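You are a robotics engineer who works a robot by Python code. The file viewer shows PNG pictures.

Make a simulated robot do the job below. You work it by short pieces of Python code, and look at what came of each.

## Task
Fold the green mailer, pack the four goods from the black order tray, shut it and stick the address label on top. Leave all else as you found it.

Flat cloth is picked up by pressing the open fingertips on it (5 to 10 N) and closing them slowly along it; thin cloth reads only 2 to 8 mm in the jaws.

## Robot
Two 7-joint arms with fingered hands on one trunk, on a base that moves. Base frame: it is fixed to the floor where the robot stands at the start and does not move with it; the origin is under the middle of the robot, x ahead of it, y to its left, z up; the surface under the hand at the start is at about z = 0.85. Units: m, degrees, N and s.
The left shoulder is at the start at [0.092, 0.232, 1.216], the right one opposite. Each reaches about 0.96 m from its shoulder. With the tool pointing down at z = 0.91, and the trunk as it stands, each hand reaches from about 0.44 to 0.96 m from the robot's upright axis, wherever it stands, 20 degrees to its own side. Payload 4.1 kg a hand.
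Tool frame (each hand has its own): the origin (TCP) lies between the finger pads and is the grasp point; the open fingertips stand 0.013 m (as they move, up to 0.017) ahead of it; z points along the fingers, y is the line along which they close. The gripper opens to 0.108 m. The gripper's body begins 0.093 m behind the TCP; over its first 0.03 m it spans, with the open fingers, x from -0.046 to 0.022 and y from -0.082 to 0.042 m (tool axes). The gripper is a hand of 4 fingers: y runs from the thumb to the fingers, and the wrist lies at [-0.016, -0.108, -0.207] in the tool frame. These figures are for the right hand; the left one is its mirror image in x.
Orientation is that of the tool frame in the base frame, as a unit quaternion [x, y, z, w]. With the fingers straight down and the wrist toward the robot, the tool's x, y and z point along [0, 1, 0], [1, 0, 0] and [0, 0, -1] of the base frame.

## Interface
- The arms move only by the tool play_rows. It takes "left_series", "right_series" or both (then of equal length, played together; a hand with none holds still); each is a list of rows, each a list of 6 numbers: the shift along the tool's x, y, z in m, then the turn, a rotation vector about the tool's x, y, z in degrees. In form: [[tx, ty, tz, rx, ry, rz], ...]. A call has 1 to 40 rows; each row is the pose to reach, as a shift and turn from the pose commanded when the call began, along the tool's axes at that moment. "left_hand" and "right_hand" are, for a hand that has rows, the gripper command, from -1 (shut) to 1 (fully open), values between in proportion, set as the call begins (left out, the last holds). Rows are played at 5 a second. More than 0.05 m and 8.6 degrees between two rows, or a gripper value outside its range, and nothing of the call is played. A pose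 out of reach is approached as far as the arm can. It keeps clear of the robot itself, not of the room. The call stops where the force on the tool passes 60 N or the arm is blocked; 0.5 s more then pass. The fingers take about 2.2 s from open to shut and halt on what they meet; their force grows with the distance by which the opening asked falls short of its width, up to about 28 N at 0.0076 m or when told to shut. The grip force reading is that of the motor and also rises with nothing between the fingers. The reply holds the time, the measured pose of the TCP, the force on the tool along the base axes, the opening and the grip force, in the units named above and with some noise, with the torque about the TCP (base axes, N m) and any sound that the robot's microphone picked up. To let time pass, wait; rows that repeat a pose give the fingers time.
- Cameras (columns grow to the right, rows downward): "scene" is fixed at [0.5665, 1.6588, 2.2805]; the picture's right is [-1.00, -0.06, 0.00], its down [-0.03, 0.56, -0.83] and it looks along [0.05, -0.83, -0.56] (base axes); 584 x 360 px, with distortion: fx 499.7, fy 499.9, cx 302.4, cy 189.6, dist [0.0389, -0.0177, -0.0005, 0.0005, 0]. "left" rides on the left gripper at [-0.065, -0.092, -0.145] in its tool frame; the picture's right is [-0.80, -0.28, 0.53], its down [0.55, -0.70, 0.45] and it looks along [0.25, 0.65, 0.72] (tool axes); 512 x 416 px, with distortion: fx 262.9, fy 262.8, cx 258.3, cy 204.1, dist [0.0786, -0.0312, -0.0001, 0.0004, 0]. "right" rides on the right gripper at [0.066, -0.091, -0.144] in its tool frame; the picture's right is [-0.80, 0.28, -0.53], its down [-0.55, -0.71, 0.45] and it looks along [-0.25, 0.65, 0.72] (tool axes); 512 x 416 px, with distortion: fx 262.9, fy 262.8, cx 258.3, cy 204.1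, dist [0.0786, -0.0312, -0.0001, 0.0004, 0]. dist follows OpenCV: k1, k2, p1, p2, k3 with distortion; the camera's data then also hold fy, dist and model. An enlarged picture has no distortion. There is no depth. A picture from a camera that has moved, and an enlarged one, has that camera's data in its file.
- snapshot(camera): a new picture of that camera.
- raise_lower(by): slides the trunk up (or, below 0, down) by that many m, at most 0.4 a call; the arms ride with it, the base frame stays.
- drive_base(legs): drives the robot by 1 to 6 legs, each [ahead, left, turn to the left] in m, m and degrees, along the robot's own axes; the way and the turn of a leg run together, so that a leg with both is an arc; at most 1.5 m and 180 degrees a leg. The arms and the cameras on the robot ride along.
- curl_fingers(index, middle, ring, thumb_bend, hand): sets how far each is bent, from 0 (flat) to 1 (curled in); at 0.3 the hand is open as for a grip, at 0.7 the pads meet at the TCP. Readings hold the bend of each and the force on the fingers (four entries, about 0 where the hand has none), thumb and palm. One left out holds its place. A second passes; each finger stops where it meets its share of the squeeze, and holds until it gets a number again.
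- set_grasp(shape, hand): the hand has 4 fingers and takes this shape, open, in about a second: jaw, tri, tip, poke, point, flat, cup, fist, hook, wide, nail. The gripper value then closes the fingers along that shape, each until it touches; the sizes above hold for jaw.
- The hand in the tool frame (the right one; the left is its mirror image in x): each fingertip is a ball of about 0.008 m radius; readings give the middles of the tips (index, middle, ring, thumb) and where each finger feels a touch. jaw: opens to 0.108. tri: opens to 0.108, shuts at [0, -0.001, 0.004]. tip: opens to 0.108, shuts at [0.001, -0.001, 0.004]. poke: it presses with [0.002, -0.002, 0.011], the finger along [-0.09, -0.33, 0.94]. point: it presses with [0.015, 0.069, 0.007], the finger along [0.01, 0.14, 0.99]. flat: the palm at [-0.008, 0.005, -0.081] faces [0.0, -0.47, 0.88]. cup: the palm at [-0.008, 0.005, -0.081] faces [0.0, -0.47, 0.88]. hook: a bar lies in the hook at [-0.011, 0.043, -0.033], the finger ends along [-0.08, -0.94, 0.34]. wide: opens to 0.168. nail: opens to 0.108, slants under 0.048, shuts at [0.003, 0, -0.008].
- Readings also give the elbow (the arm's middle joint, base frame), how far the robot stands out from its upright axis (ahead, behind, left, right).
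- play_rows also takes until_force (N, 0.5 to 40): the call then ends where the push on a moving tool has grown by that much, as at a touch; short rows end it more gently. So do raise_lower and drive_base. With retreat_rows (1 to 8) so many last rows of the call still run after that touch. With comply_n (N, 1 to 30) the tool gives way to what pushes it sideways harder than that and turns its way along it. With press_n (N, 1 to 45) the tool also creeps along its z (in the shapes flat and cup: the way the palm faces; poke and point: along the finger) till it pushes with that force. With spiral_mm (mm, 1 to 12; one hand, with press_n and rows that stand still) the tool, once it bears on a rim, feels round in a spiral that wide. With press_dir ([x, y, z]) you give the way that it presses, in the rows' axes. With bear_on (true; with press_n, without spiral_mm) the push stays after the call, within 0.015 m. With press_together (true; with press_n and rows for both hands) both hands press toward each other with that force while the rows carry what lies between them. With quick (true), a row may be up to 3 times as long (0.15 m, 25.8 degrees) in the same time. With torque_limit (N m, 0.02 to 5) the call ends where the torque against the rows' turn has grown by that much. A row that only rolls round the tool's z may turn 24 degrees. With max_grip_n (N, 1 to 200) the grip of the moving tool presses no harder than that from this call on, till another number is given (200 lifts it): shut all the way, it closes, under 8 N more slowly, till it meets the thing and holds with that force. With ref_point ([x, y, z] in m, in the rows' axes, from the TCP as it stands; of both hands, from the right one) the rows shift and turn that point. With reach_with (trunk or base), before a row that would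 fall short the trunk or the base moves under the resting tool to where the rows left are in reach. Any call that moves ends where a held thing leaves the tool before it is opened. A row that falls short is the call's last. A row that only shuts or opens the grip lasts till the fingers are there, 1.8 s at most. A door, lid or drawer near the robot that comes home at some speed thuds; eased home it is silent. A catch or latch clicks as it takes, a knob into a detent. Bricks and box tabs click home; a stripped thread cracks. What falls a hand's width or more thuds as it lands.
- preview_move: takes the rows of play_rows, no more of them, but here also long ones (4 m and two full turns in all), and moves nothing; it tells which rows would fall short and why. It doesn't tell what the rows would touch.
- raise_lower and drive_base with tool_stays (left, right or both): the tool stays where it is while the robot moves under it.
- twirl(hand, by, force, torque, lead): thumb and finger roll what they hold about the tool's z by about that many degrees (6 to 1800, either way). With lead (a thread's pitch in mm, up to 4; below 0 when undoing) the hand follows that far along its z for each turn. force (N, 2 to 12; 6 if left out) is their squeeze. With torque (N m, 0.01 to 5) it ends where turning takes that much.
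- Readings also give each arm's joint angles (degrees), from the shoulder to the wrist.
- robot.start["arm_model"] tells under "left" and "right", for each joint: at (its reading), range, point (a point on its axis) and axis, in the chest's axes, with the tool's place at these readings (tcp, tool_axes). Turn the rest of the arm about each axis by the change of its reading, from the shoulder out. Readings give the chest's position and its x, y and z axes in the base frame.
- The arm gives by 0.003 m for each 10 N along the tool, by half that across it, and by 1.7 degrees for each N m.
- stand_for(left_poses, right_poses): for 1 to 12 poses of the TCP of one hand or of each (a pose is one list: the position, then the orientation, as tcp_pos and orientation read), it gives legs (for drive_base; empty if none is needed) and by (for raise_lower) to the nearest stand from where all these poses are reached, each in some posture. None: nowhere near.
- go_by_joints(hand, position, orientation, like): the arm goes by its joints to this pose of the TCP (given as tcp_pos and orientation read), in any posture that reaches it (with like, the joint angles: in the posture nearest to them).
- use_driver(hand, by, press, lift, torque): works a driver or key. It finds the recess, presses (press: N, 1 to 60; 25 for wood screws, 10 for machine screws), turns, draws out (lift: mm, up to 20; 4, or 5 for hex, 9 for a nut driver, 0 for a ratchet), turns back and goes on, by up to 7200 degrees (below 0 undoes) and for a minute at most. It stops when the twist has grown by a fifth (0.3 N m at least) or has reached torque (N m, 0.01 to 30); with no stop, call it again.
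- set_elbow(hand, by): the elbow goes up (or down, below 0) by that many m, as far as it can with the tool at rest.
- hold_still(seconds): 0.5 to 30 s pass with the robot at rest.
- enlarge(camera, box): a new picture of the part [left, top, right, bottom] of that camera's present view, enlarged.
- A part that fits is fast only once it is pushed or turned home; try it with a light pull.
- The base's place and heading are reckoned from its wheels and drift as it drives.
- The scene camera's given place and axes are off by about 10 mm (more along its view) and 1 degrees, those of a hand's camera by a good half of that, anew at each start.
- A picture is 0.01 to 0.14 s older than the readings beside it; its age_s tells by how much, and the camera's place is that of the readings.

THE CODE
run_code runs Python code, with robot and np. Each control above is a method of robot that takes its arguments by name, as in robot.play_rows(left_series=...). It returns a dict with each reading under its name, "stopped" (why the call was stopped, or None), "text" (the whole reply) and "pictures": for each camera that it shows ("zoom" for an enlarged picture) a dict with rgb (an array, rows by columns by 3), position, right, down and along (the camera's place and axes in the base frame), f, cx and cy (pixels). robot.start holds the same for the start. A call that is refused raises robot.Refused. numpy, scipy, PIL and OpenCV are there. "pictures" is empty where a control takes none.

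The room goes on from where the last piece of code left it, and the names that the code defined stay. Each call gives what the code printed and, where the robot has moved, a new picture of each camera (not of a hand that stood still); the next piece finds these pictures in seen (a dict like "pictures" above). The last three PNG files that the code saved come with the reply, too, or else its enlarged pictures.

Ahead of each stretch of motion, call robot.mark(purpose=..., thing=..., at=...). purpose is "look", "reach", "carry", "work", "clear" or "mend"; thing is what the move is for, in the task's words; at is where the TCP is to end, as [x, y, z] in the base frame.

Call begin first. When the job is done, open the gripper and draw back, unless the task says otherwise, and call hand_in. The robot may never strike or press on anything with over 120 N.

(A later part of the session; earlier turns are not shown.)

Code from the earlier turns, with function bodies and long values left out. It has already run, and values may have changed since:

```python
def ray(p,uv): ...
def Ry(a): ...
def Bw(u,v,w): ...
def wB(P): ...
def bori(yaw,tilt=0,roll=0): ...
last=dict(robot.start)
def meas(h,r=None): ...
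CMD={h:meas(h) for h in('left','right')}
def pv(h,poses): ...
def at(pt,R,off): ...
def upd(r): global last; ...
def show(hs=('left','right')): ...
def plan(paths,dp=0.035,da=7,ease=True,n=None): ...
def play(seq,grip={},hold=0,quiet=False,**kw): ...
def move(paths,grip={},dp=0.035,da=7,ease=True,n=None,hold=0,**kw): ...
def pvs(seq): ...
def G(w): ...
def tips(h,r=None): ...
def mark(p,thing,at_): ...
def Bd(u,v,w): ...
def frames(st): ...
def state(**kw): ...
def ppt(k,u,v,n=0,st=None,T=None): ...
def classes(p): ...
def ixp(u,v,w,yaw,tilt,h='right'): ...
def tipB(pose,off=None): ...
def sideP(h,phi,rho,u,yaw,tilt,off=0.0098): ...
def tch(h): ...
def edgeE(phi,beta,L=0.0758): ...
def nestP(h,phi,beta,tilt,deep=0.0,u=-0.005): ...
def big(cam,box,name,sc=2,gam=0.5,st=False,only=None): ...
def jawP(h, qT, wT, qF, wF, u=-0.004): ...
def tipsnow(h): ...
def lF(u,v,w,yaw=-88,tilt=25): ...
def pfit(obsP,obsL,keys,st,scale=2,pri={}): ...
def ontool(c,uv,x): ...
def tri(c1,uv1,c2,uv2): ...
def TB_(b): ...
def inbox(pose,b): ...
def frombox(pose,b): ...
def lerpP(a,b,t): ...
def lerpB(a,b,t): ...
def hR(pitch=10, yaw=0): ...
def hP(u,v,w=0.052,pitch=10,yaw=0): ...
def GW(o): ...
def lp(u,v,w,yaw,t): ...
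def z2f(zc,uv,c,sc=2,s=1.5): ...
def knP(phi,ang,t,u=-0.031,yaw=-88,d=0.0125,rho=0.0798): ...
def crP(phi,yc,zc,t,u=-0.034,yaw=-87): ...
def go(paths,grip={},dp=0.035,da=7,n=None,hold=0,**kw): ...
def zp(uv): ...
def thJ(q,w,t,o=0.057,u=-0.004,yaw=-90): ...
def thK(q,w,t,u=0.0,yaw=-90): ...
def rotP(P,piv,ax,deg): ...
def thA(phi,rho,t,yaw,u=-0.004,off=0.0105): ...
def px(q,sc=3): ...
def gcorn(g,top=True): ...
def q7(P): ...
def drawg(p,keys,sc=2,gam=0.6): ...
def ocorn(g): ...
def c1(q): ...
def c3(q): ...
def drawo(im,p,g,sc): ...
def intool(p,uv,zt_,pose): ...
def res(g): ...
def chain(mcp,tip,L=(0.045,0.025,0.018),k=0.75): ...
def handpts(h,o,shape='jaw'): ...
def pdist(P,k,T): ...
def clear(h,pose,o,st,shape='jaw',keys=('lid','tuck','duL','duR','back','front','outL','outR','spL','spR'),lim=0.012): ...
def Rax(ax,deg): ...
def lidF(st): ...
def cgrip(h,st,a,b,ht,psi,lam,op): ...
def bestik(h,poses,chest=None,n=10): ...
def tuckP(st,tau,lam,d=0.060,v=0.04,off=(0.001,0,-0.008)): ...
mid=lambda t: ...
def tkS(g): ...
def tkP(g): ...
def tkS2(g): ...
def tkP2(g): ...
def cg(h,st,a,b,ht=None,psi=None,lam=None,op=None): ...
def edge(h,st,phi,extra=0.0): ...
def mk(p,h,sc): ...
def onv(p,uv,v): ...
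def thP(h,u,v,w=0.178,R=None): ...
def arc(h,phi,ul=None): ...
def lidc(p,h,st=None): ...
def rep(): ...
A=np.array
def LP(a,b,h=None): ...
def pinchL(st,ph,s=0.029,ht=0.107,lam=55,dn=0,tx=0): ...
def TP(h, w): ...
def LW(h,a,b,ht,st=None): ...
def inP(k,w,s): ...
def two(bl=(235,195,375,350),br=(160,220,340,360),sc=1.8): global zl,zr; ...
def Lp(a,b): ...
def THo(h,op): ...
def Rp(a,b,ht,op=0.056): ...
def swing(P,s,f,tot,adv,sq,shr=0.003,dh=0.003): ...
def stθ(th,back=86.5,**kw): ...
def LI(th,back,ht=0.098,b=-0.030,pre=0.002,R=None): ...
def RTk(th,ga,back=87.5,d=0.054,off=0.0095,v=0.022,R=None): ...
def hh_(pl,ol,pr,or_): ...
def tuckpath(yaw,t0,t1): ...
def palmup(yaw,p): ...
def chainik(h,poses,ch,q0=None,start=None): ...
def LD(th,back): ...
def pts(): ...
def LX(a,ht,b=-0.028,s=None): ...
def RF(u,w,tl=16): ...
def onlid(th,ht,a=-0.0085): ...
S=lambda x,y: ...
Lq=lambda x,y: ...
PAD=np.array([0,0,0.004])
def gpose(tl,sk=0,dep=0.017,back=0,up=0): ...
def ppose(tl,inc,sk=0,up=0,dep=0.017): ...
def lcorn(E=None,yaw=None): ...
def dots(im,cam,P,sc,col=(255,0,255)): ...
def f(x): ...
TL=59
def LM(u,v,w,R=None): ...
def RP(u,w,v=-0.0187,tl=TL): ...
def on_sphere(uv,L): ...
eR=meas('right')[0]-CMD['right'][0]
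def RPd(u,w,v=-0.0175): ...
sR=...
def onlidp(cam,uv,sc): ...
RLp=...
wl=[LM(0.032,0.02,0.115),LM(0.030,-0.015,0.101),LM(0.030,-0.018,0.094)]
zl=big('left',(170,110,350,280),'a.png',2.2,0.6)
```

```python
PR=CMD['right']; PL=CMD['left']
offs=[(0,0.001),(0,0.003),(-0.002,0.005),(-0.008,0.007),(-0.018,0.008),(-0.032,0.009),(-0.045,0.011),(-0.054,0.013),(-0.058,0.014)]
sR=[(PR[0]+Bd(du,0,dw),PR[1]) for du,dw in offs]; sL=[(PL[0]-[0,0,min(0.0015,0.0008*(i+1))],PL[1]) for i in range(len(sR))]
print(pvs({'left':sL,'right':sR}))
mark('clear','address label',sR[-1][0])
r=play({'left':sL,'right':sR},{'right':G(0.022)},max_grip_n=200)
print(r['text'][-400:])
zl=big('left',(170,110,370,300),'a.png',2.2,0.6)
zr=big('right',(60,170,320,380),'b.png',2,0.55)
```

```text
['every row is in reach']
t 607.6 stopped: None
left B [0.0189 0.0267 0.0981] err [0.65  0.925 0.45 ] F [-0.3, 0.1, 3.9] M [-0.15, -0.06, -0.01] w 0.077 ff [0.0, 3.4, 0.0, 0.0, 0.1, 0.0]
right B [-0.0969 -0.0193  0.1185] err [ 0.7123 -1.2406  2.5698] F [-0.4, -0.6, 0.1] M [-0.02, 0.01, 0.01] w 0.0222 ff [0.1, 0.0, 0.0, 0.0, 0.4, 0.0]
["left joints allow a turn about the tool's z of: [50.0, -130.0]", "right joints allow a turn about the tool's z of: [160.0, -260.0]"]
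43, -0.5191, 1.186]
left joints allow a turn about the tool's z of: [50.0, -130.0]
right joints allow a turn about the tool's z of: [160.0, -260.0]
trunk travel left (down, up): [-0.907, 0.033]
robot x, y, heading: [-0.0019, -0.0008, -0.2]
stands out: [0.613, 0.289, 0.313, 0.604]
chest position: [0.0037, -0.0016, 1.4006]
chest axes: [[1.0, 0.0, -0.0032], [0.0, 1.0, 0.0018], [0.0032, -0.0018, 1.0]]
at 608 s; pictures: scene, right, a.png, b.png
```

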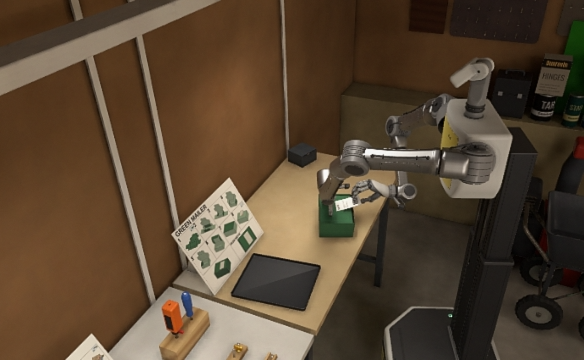

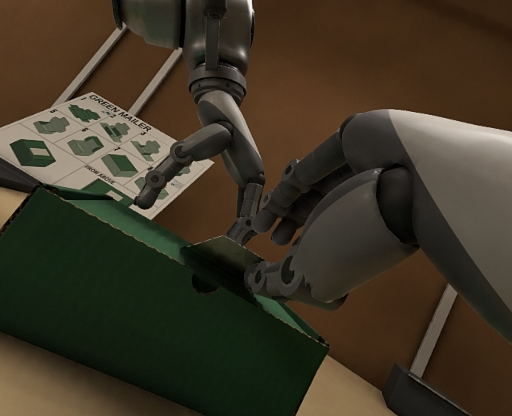

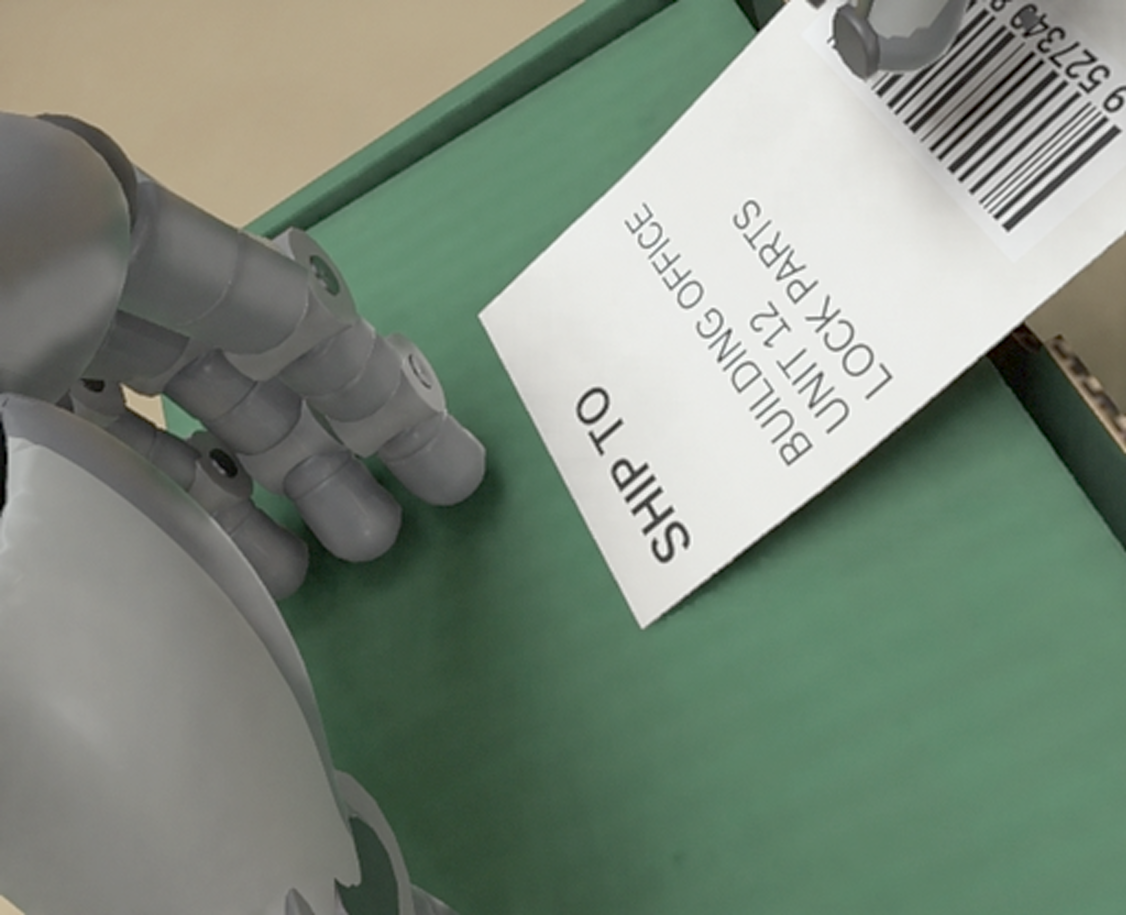

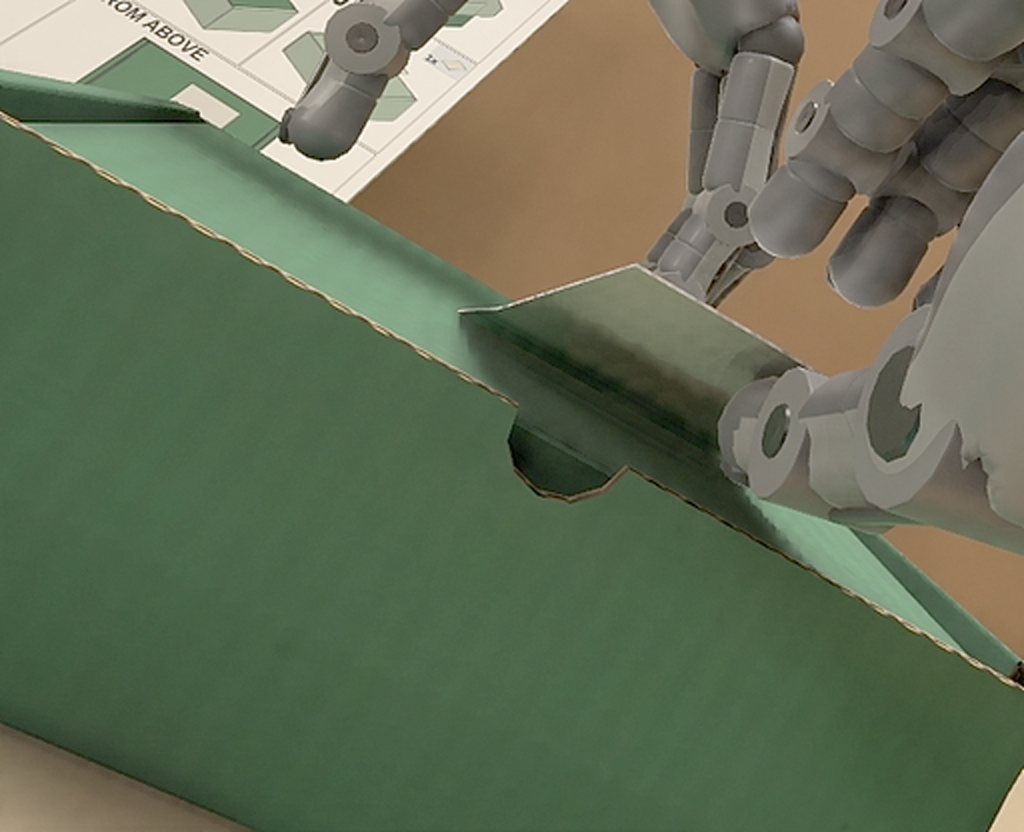

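```python
PR=CMD['right']; PL=CMD['left']
print(last.get('right_touch'),last['right_fingertips'])
mark('mend','address label',RPd(-0.036,0.1005)[0])
Lback=(Bw(0.018,0.13,0.122),PL[1])
sL=plan({'left':[(PL[0]+[0,0.004,0.014],PL[1]),Lback]},dp=0.025)['left']
sR=[(PR[0]-PR[1][:,1]*min(0.008,0.003*(i+1)),PR[1]) for i in range(len(sL))]
print(len(sL),pvs({'left':sL,'right':sR}),clear('right',sR[-1],0.0,state()))
r=play({'left':sL,'right':sR},{'right':-1,'left':1.0},max_grip_n=5)
print(last.get('right_touch'),last['right_fingertips'])
r=upd(robot.set_grasp(shape='wide',hand='left')); print(r['stopped'],last['left_fingertips'],last['left_bend'],last['left_grip_width'])
zl=big('left',(190,60,400,260),'a.png',2,0.6)
zr=big('right',(60,170,320,380),'b.png',2,0.55)
```

```text
[None, None, None, [-0.0008, -0.0129, 0.0004]] [[0.0088, 0.0187, 0.0042], [-0.0105, 0.019, 0.0035], [-0.0273, 0.0187, -0.0006], [-0.001, -0.0211, 0.0033]]
7 ['every row is in reach'] {}
t 609.5 stopped: None
left B [0.0164 0.1316 0.122 ] err [-1.6362  1.5274  0.    ] F [-0.3, -0.2, -0.6] M [0.01, 0.02, 0.01] w 0.1033 ff [0.0, 0.1, 0.1, 0.0, 0.1, 0.1]
right B [-0.0998 -0.0188  0.1116] err [ 1.9297 -0.686   2.5272] F [0.2, -0.2, 0.3] M [0.03, 0.02, 0.01] w 0.0036 ff [1.2, 0.7, 0.1, 0.0, 1.6, 0.0]
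["left joints allow a turn about the tool's z of: [100.0, -170.0]", "right joints allow a turn about the tool's z of: [160.0, -260.0]"]
[[0.0075, -0.004, 0.0035], [-0.0098, -0.002, 0.0035], None, [0.0021, -0.0033, 0.0017]] [[0.0077, 0.0032, 0.0029], [-0.0105, 0.005, 0.0035], [-0.0268, 0.0001, 0.0], [0.001, -0.0111, 0.0024]]
None [[-0.0082, 0.0902, -0.0179], [0.0081, 0.0894, -0.0162], [0.0271, 0.0899, -0.0196], [0.0102, -0.0898, -0.0164]] [0.13, 0.16, 0.12, 0.0] 0.1638
at 610 s; pictures: scene, right, left, a.png, b.png
```

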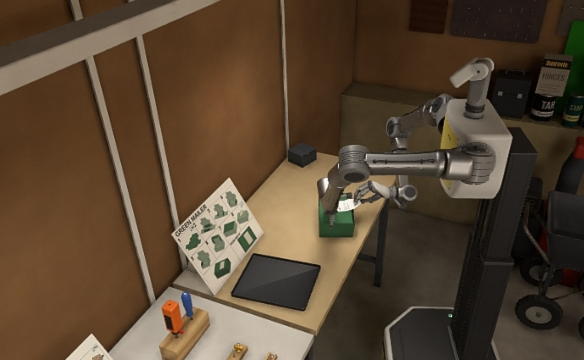

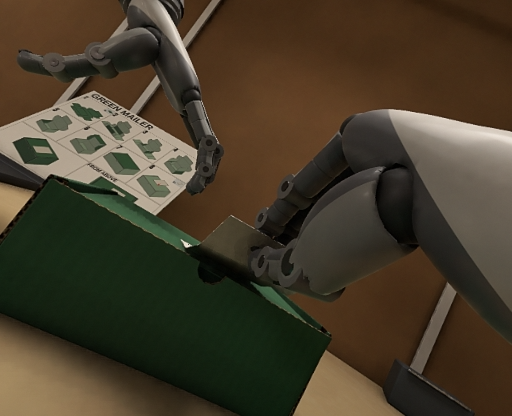

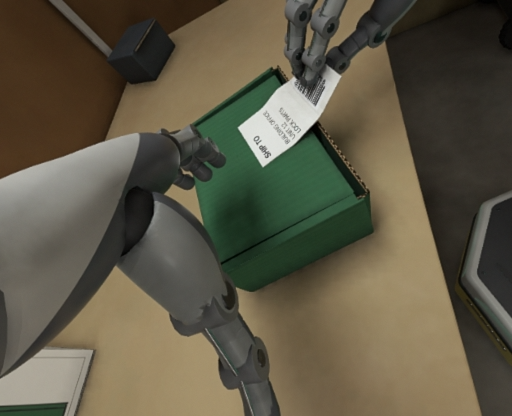

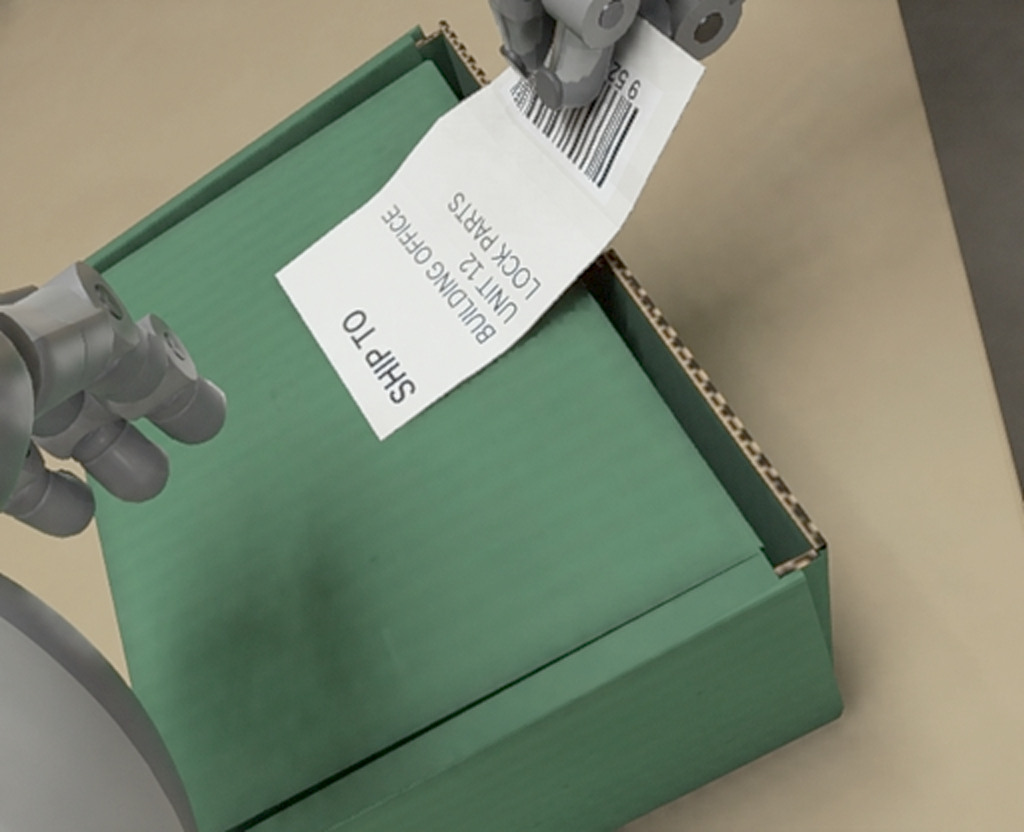

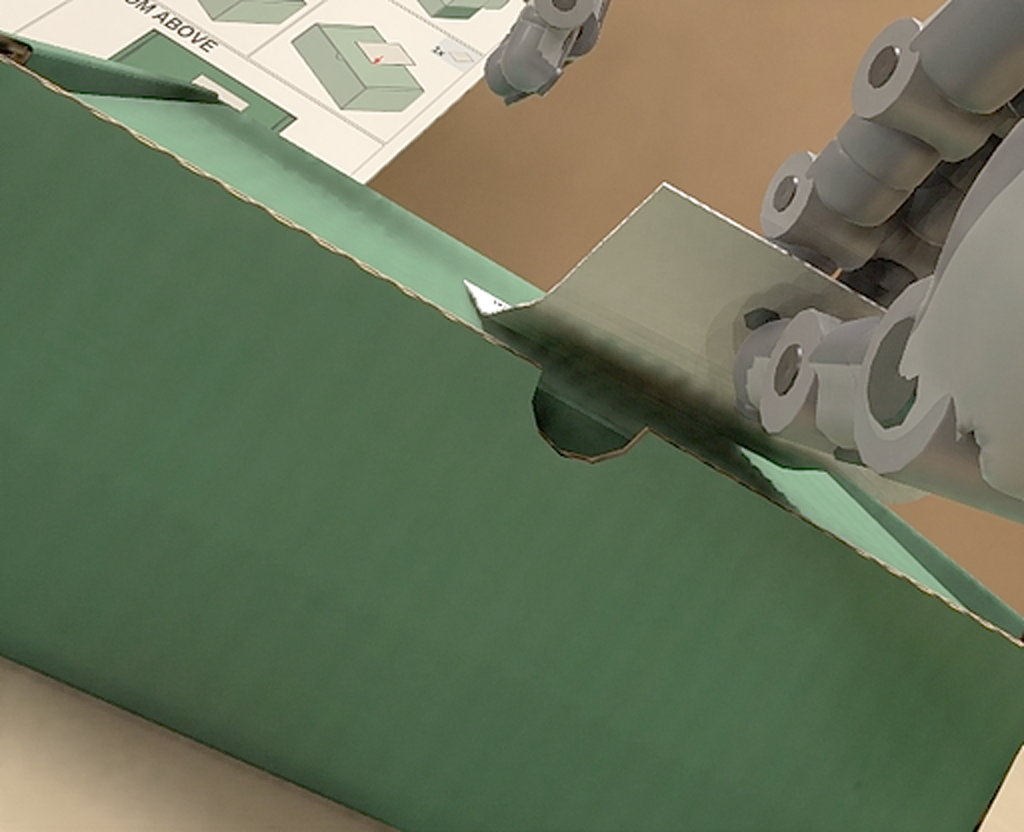

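```python
eR=meas('right')[0]-CMD['right'][0]; print(eR)
def RPd(u,w,v=-0.0185,yw=-1.5): P=at(Bw(u,v,w),bori(yw,TL),PAD); return (P[0]-eR*0.7,P[1])
w=[RPd(-0.092,0.128),RPd(-0.078,0.153),RPd(-0.055,0.172),RPd(-0.025,0.176),RPd(-0.0045,0.170)]
seq=plan({'right':w},dp=0.016); print(len(seq['right']),pvs(seq))
r=play(seq,hold=1); print(last.get('right_touch'))
zl=big('left',(150,30,350,220),'a.png',2,0.6)
zr=big('right',(0,195,300,416),'b.png',2.2,0.55)
```

```text
[ 0.0019 -0.0005  0.0025]
10 ['every row is in reach']
t 612.8 stopped: None
right B [-0.0078 -0.0176  0.1718] err [1.4542 0.466  1.5089] F [0.6, 0.0, 0.2] M [-0.02, 0.01, 0.02] w 0.0 ff [3.9, 1.2, 0.1, 0.1, 4.3, 0.0]
["right joints allow a turn about the tool's z of: [160.0, -280.0]"]
[[0.0067, -0.0059, 0.0033], [-0.0114, -0.0019, 0.0042], None, [0.0023, -0.0051, 0.0033]]
at 613 s; pictures: scene, right, left, a.png, b.png
```

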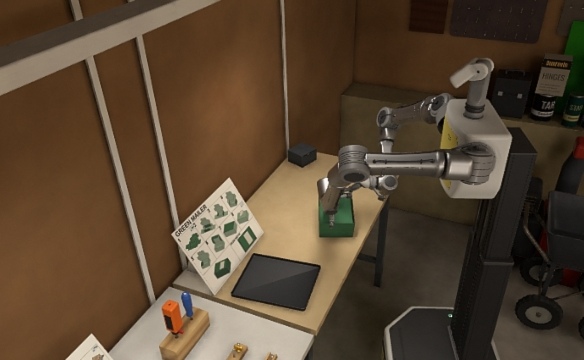

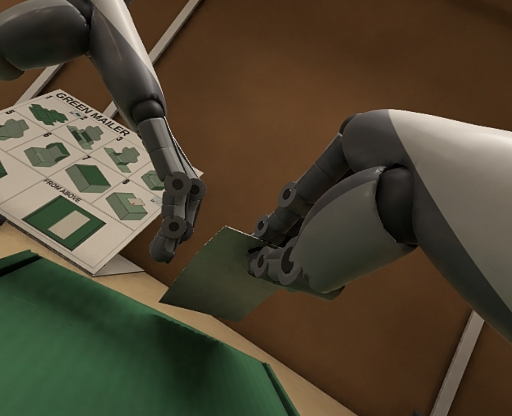

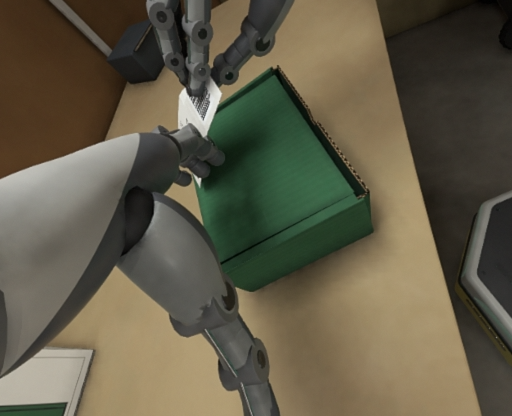

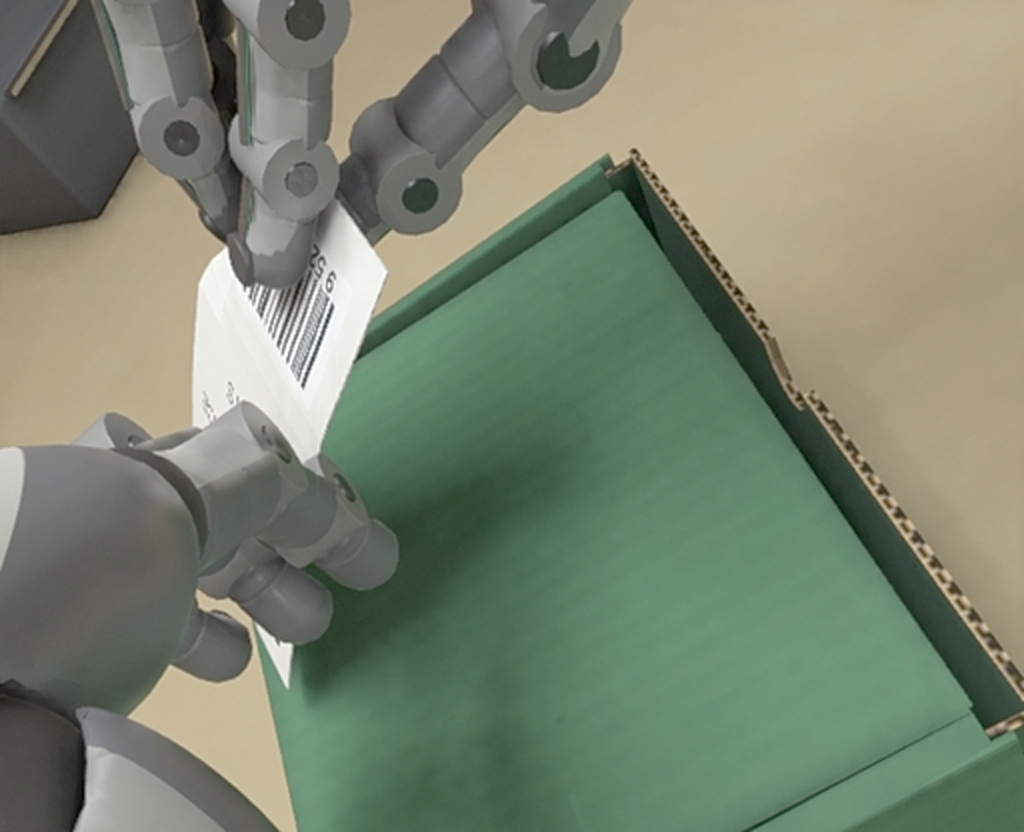

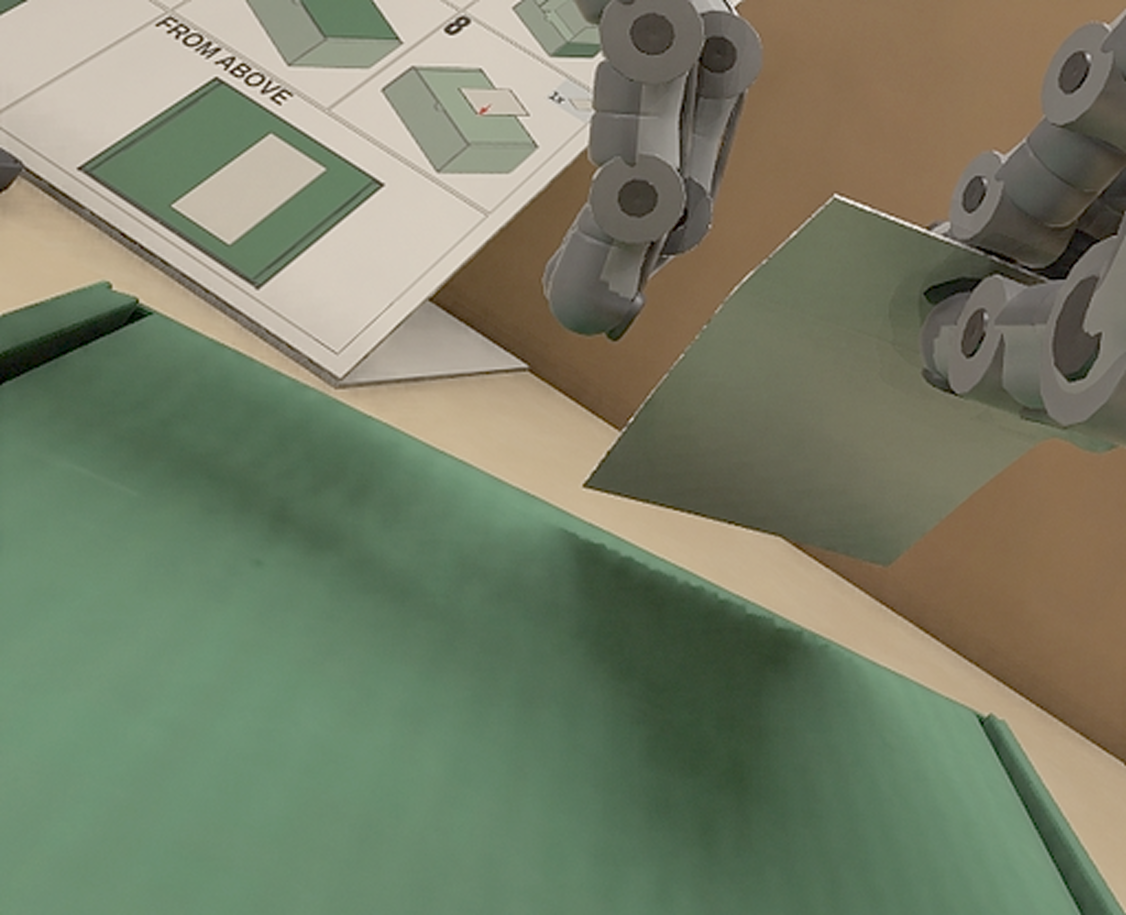

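```python
p,e=tri(zl,px((288,688),2),zr,px((584,486),2.2)); pm,Rm=meas('right'); print('farL',wB(p).round(4),e,'farR',wB(on_sphere((886,566),0.0995)).round(4),wB(on_sphere((584,486),0.1033)).round(4),'pad',wB(pm+Rm@PAD))
sR=[RPd(*x) for x in ((-0.0048,0.165),(-0.005,0.159),(-0.006,0.154),(-0.009,0.148),(-0.014,0.142),(-0.019,0.135),(-0.024,0.127),(-0.028,0.119),(-0.0315,0.111),(-0.0335,0.104),(-0.0345,0.1005))]
print(pvs({'right':sR}))
mark('carry','address label',sR[-1][0])
r=play({'right':sR}); print(last.get('right_touch'))
zl=big('left',(170,80,350,240),'a.png',2.2,0.6)
zs=big('scene',(318,186,366,222),'c.png',2,0.7)
```

```text
farL [0.0588 0.0135 0.0907] 1.4933781829514655e-05 farR [ 0.0595 -0.0574  0.1046] [0.0555 0.014  0.0918] pad [-0.0044 -0.0177  0.1697]
['every row is in reach']
t 615.3 stopped: None
right B [-0.0371 -0.0188  0.1024] err [ 2.2331 -0.7081  1.6089] F [-0.7, 0.5, 0.3] M [0.04, 0.03, -0.01] w 0.0 ff [3.8, 1.7, 0.2, 0.1, 4.8, 0.0]
["right joints allow a turn about the tool's z of: [160.0, -270.0]"]
[[0.0071, -0.0062, 0.0029], [-0.0116, -0.0029, 0.0035], None, [0.0017, -0.0054, 0.0039]]
at 615 s; pictures: scene, right, a.png, c.png
```

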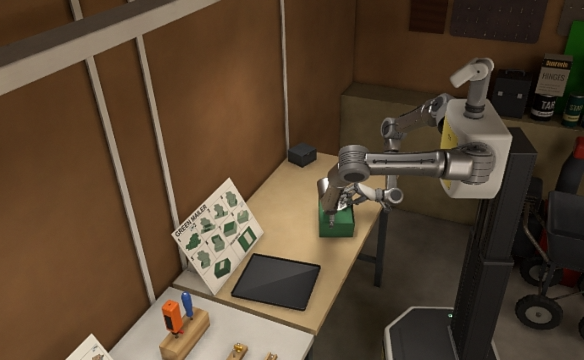

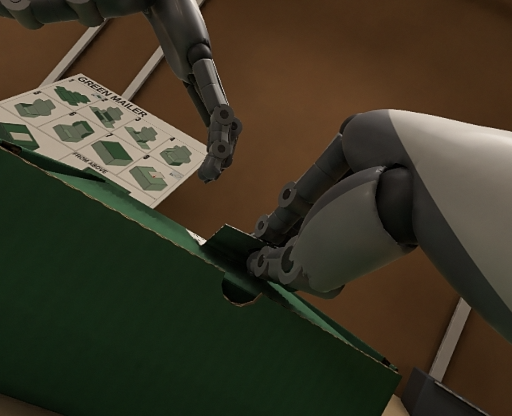

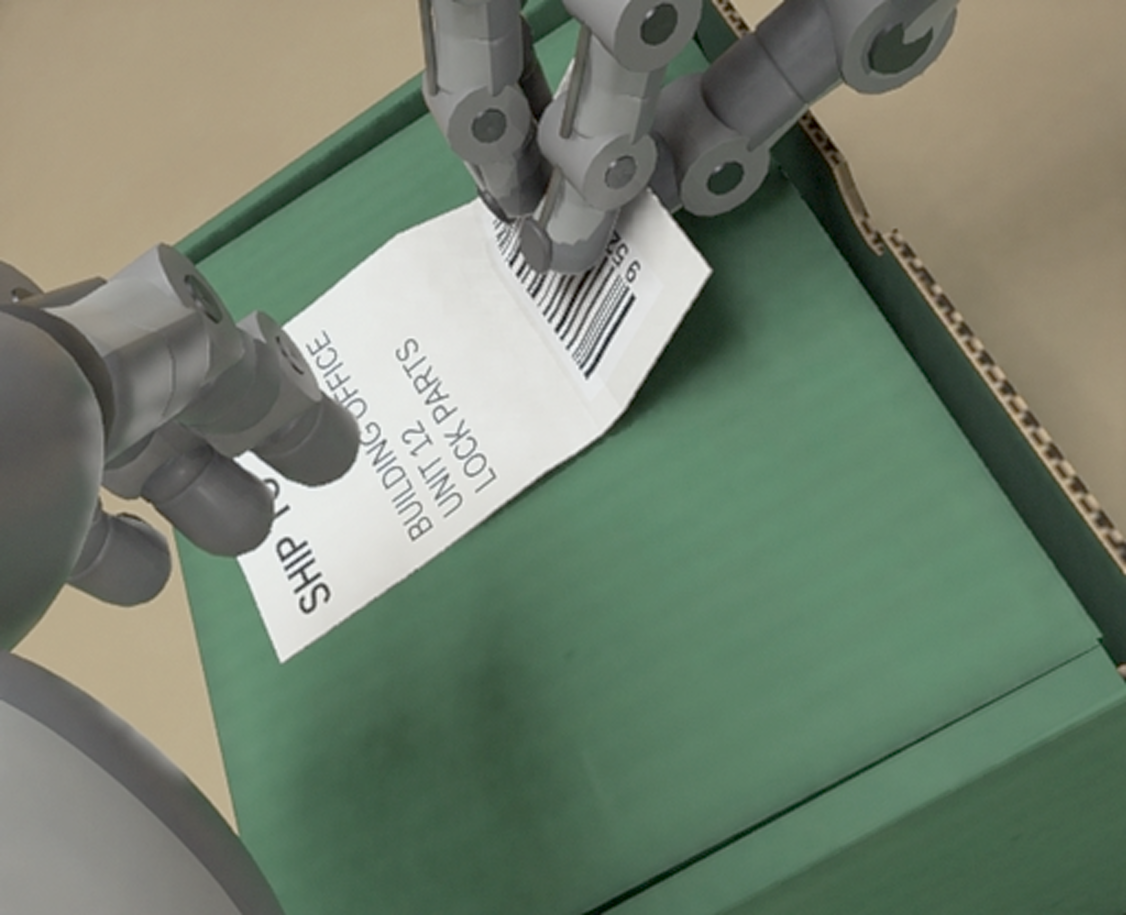

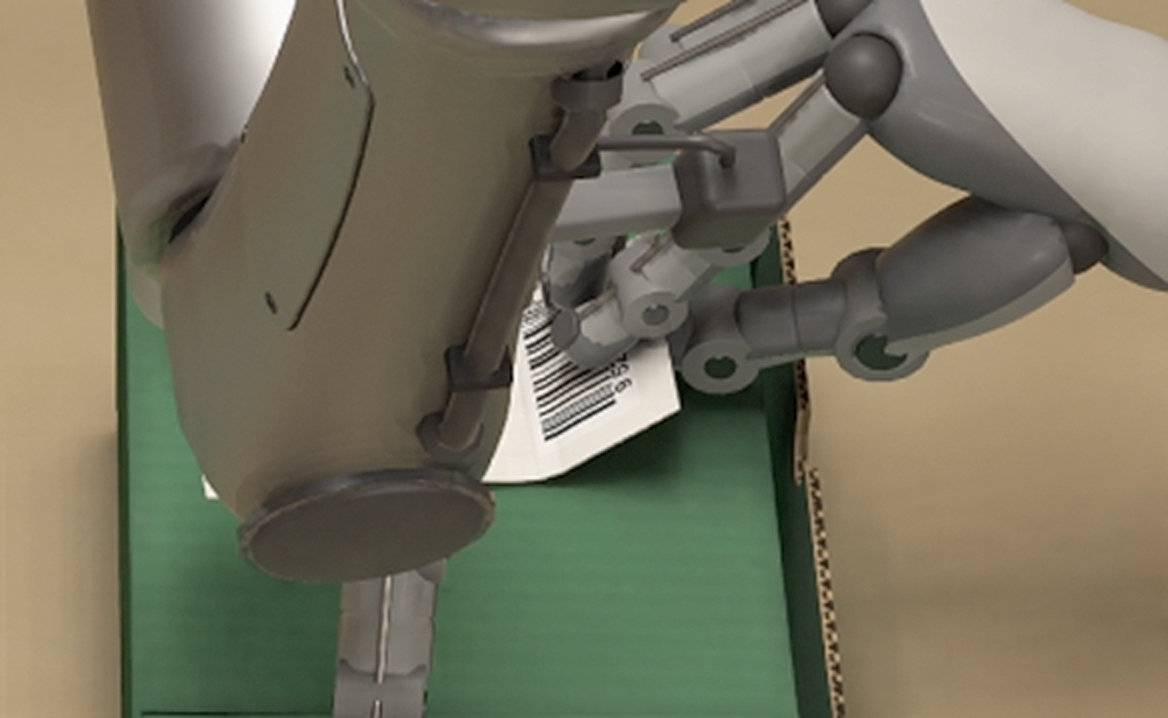

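```python
for uv in ((281,661),(400,580),(500,505),(290,320)): print(uv,onlidp(zl,uv,2.2))
MIw=np.array(last['left_fingertips'][1]); TW=np.array(last['left_fingertips'])
def Rw(tl,yw=-88,ro=0.5):
    R=bori(yw,tl)@Ry(ro)
    return R if (R@A([1,0,0]))[2]<=0 else bori(yw,tl)@Ry(-ro)
def LWd(u,v,w,tl=6,yw=-88): return at(Bw(u,v,w),Rw(tl,yw),MIw)
def lidw(u): return 0.0806-(0.0722-u)*0.0414
P=LWd(0.024,-0.019,lidw(0.024)+0.0075); print([wB(P[0]+P[1]@t).round(4).tolist() for t in TW])
wl=[LWd(0.025,0.01,0.116,0),LWd(0.024,-0.017,0.102,5),LWd(0.024,-0.019,0.094)]
seq=plan({'left':wl},dp=0.018); print(pvs(seq),pv('left',wl+[P]).split('\n')[0])
mark('work','address label',P[0])
r=play(seq)
r=play({'left':[LWd(0.024,-0.019,w_) for w_ in (0.090,0.087,0.084,0.082,0.080,0.078,0.076)]},until_force=14)
print([wB(t).round(4).tolist() for t in tips('left')],last.get('left_touch'),last['left_fingertips']); print(r['text'][-250:])
zl=big('left',(150,90,330,250),'a.png',2.2,0.6)
zr=big('right',(100,150,320,330),'b.png',2,0.55)
```

```text
(281, 661) [0.0539 0.0229 0.0801]
(400, 580) [0.0256 0.0203 0.0789]
(500, 505) [0.0019 0.0165 0.078 ]
(290, 320) [ 0.0305 -0.0658  0.0792]
[[0.0065, -0.0205, 0.0862], [0.024, -0.019, 0.0861], [0.0435, -0.0195, 0.0903], [0.0188, 0.1607, 0.0646]]
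['every row is in reach'] every row is in reach
t 617.1 stopped: None
left B [0.0104 0.0689 0.0654] err [-1.2607 -0.5221 -0.2508] F [0.0, 0.5, -0.7] M [0.01, 0.02, -0.01] w 0.1668 ff [0.0, 0.1, 0.0, 0.0, 0.0, 0.1]
["left joints allow a turn about the tool's z of: [80.0, -180.0]"]
t 619.4 stopped: stopped in row 7 (left hand): the force on the tool changed by as much as was asked; the commanded pose now lies on the row's line, as far along as the tool got
left B [0.0111 0.0672 0.0559] err [-0.075 -0.05   2.8  ] F [-0.3, -0.2, 5.6] M [-0.43, -0.09, -0.04] w 0.1669 ff [0.0, 4.6, 0.0, 0.1, 0.1, 0.0]
["left joints allow a turn about the tool's z of: [80.0, -170.0]", "stopped in row 7 (left hand): the force on the tool changed by as much as was asked; the commanded pose now lies on the row's line, as far along as the tool got"]
[[0.0044, -0.0193, 0.089], [0.0246, -0.0204, 0.0871], [0.0422, -0.02, 0.0932], [0.0187, 0.1588, 0.0581]] [None, [0.0149, 0.0962, -0.0098], None, None] [[-0.0092, 0.0904, -0.0193], [0.0109, 0.0918, -0.0171], [0.0285, 0.0928, -0.0232], [0.0102, -0.0898, -0.0164]]
008]
chest axes: [[1.0, -0.0002, -0.0033], [0.0002, 1.0, 0.0011], [0.0033, -0.0011, 1.0]]
stopped in row 7 (left hand): the force on the tool changed by as much as was asked; the commanded pose now lies on the row's line, as far along as the tool got
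at 619 s; pictures: scene, left, a.png, b.png
```

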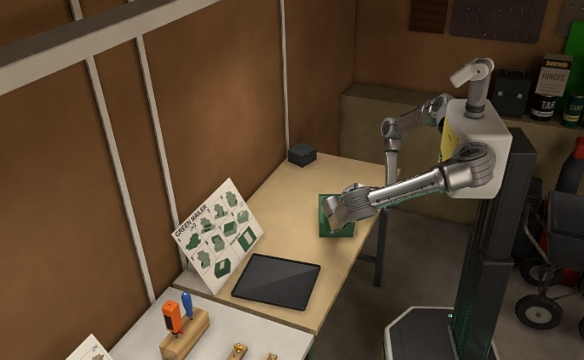

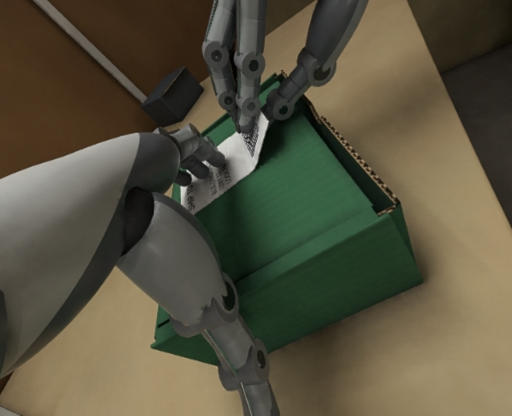

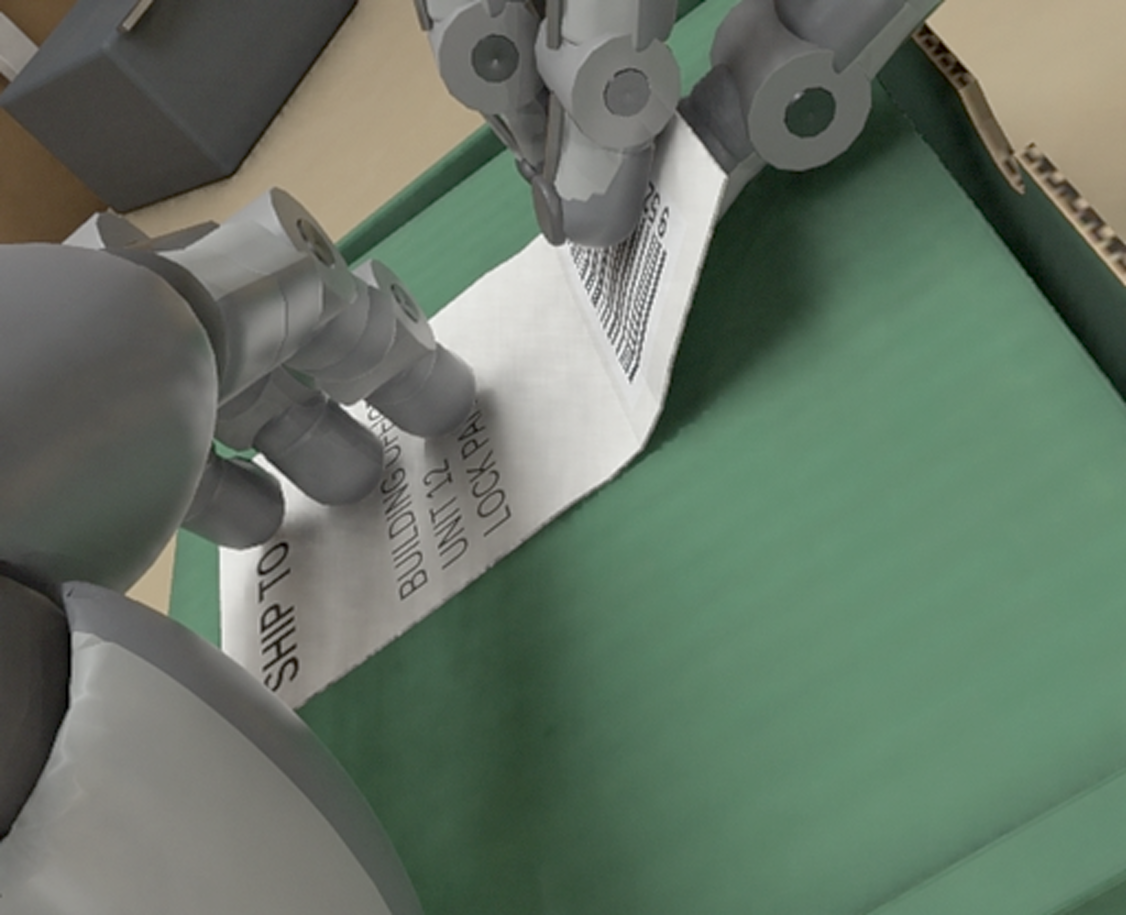

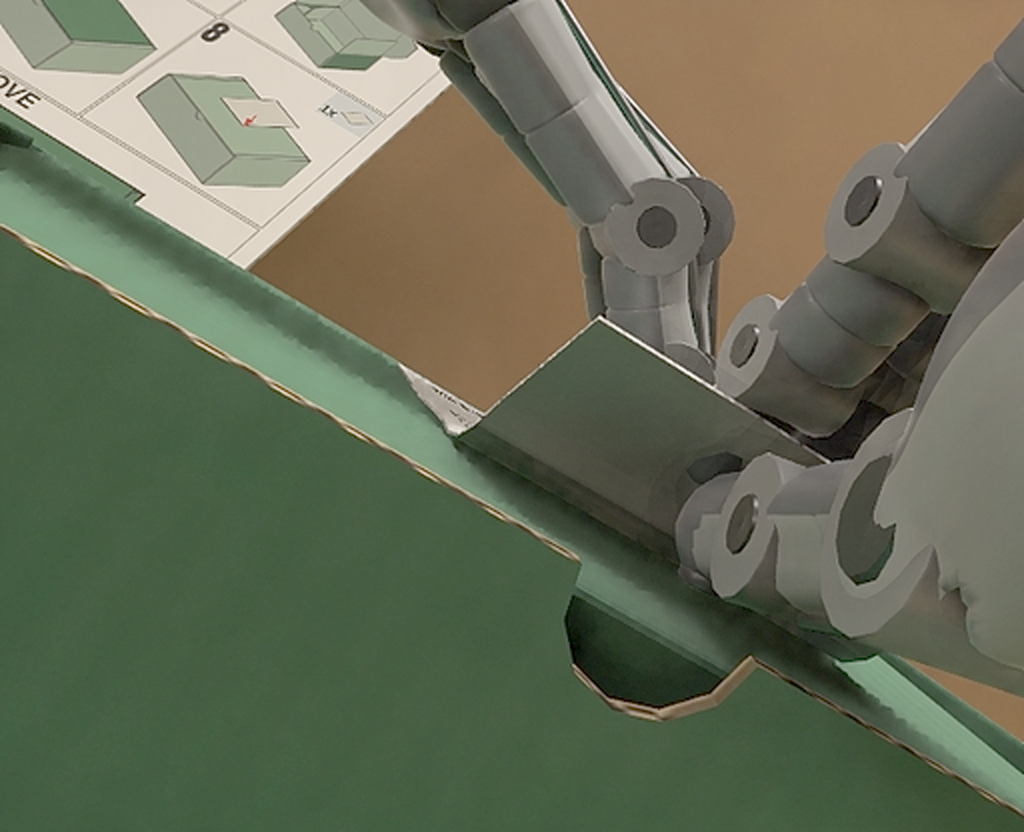

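```python
r=play({'left':[CMD['left']]},hold=7,press_n=18,bear_on=True)
print([wB(t).round(4).tolist() for t in tips('left')],last.get('left_touch')); print(r['text'][-300:])
zl=big('left',(150,90,330,250),'a.png',2.2,0.6)
```

```text
t 621.5 stopped: None
left B [0.014  0.0672 0.0501] err [-0.5   1.05  7.65] F [-2.0, 4.2, 15.3] M [-1.6, -0.35, -0.14] w 0.1671 ff [2.1, 14.1, 0.1, 0.0, 0.0, 0.0]
["left joints allow a turn about the tool's z of: [70.0, -160.0]"]
[[0.0075, -0.0199, 0.0864], [0.026, -0.0216, 0.0878], [0.0451, -0.0185, 0.0907], [0.0214, 0.1588, 0.049]] [[-0.0093, 0.0906, -0.0136], [0.0131, 0.0979, -0.0121], None, None]
ow a turn about the tool's z of: [70.0, -160.0]
trunk travel left (down, up): [-0.908, 0.032]
robot x, y, heading: [-0.0019, -0.0008, -0.2]
stands out: [0.598, 0.289, 0.351, 0.586]
chest position: [0.0029, -0.0008, 1.4005]
chest axes: [[1.0, 0.0, -0.0021], [0.0, 1.0, 0.0003], [0.0021, -0.0003, 1.0]]
at 621 s; pictures: scene, left, a.png
```

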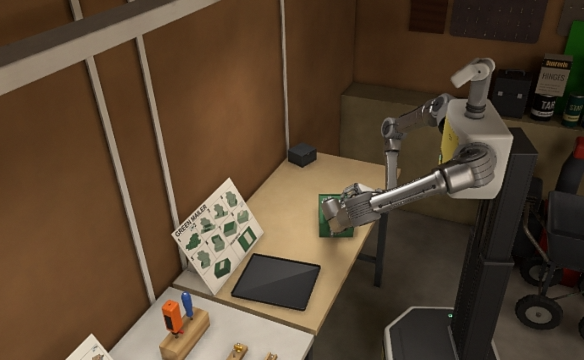

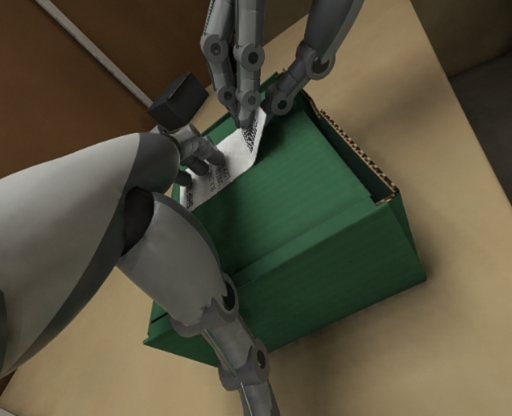

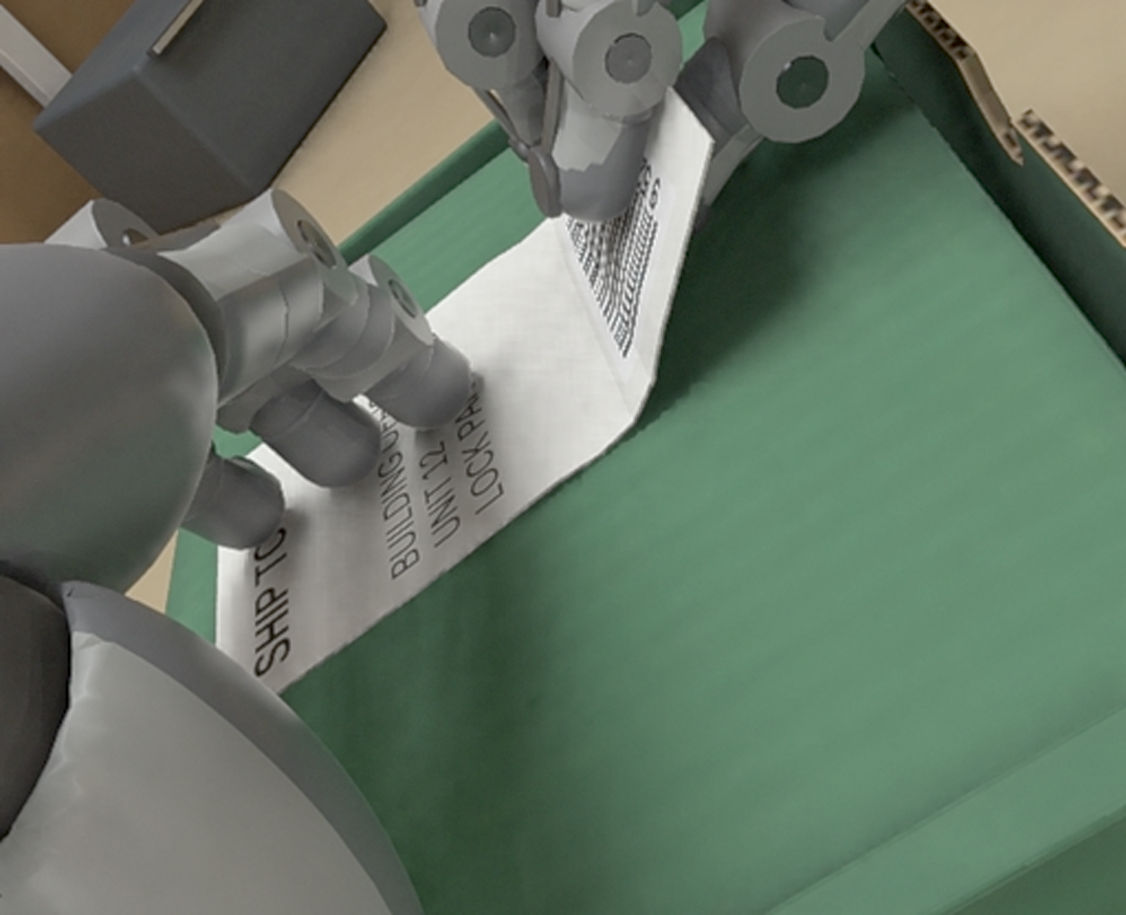

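```python
PR=CMD['right']; yR=PR[1][:,1]
sR=[(PR[0]+yR*dy+Bd(du,0,0),PR[1]) for dy,du in ((0.002,0),(0.005,0),(0.008,0),(0.009,-0.001),(0.009,-0.004),(0.009,-0.007),(0.009,-0.010),(0.009,-0.012))]
mark('clear','address label',sR[-1][0])
r=play({'right':sR},{'right':G(0.024)},max_grip_n=200); show(['left'])
print(last.get('right_touch'),[wB(t).round(4).tolist() for t in tips('right')])
zl=big('left',(150,80,350,250),'a.png',2.2,0.6)
zr=big('right',(100,150,320,330),'b.png',2,0.55)
```

```text
t 623.5 stopped: None
right B [-0.0434 -0.0197  0.1093] err [ 3.2896 -1.4104  0.7944] F [4.3, -0.3, -0.3] M [0.01, -0.06, 0.01] w 0.0267 ff [0.0, 0.0, 0.1, 0.0, 2.6, 0.0]
["right joints allow a turn about the tool's z of: [160.0, -270.0]"]
left B [0.0136 0.0665 0.0506] err [-0.9   0.35  8.15] F [-2.8, 3.0, 17.0] M [-1.75, -0.38, -0.2] w 0.1678 ff [0.9, 17.6, 0.1, 0.0, 0.0, 0.0]
[None, None, None, [0.0012, -0.0302, 0.005]] [[-0.0286, -0.0107, 0.1228], [-0.0299, -0.0287, 0.1231], [-0.0337, -0.0477, 0.1268], [-0.0546, -0.0217, 0.0859]]
at 624 s; pictures: scene, right, a.png, b.png
```

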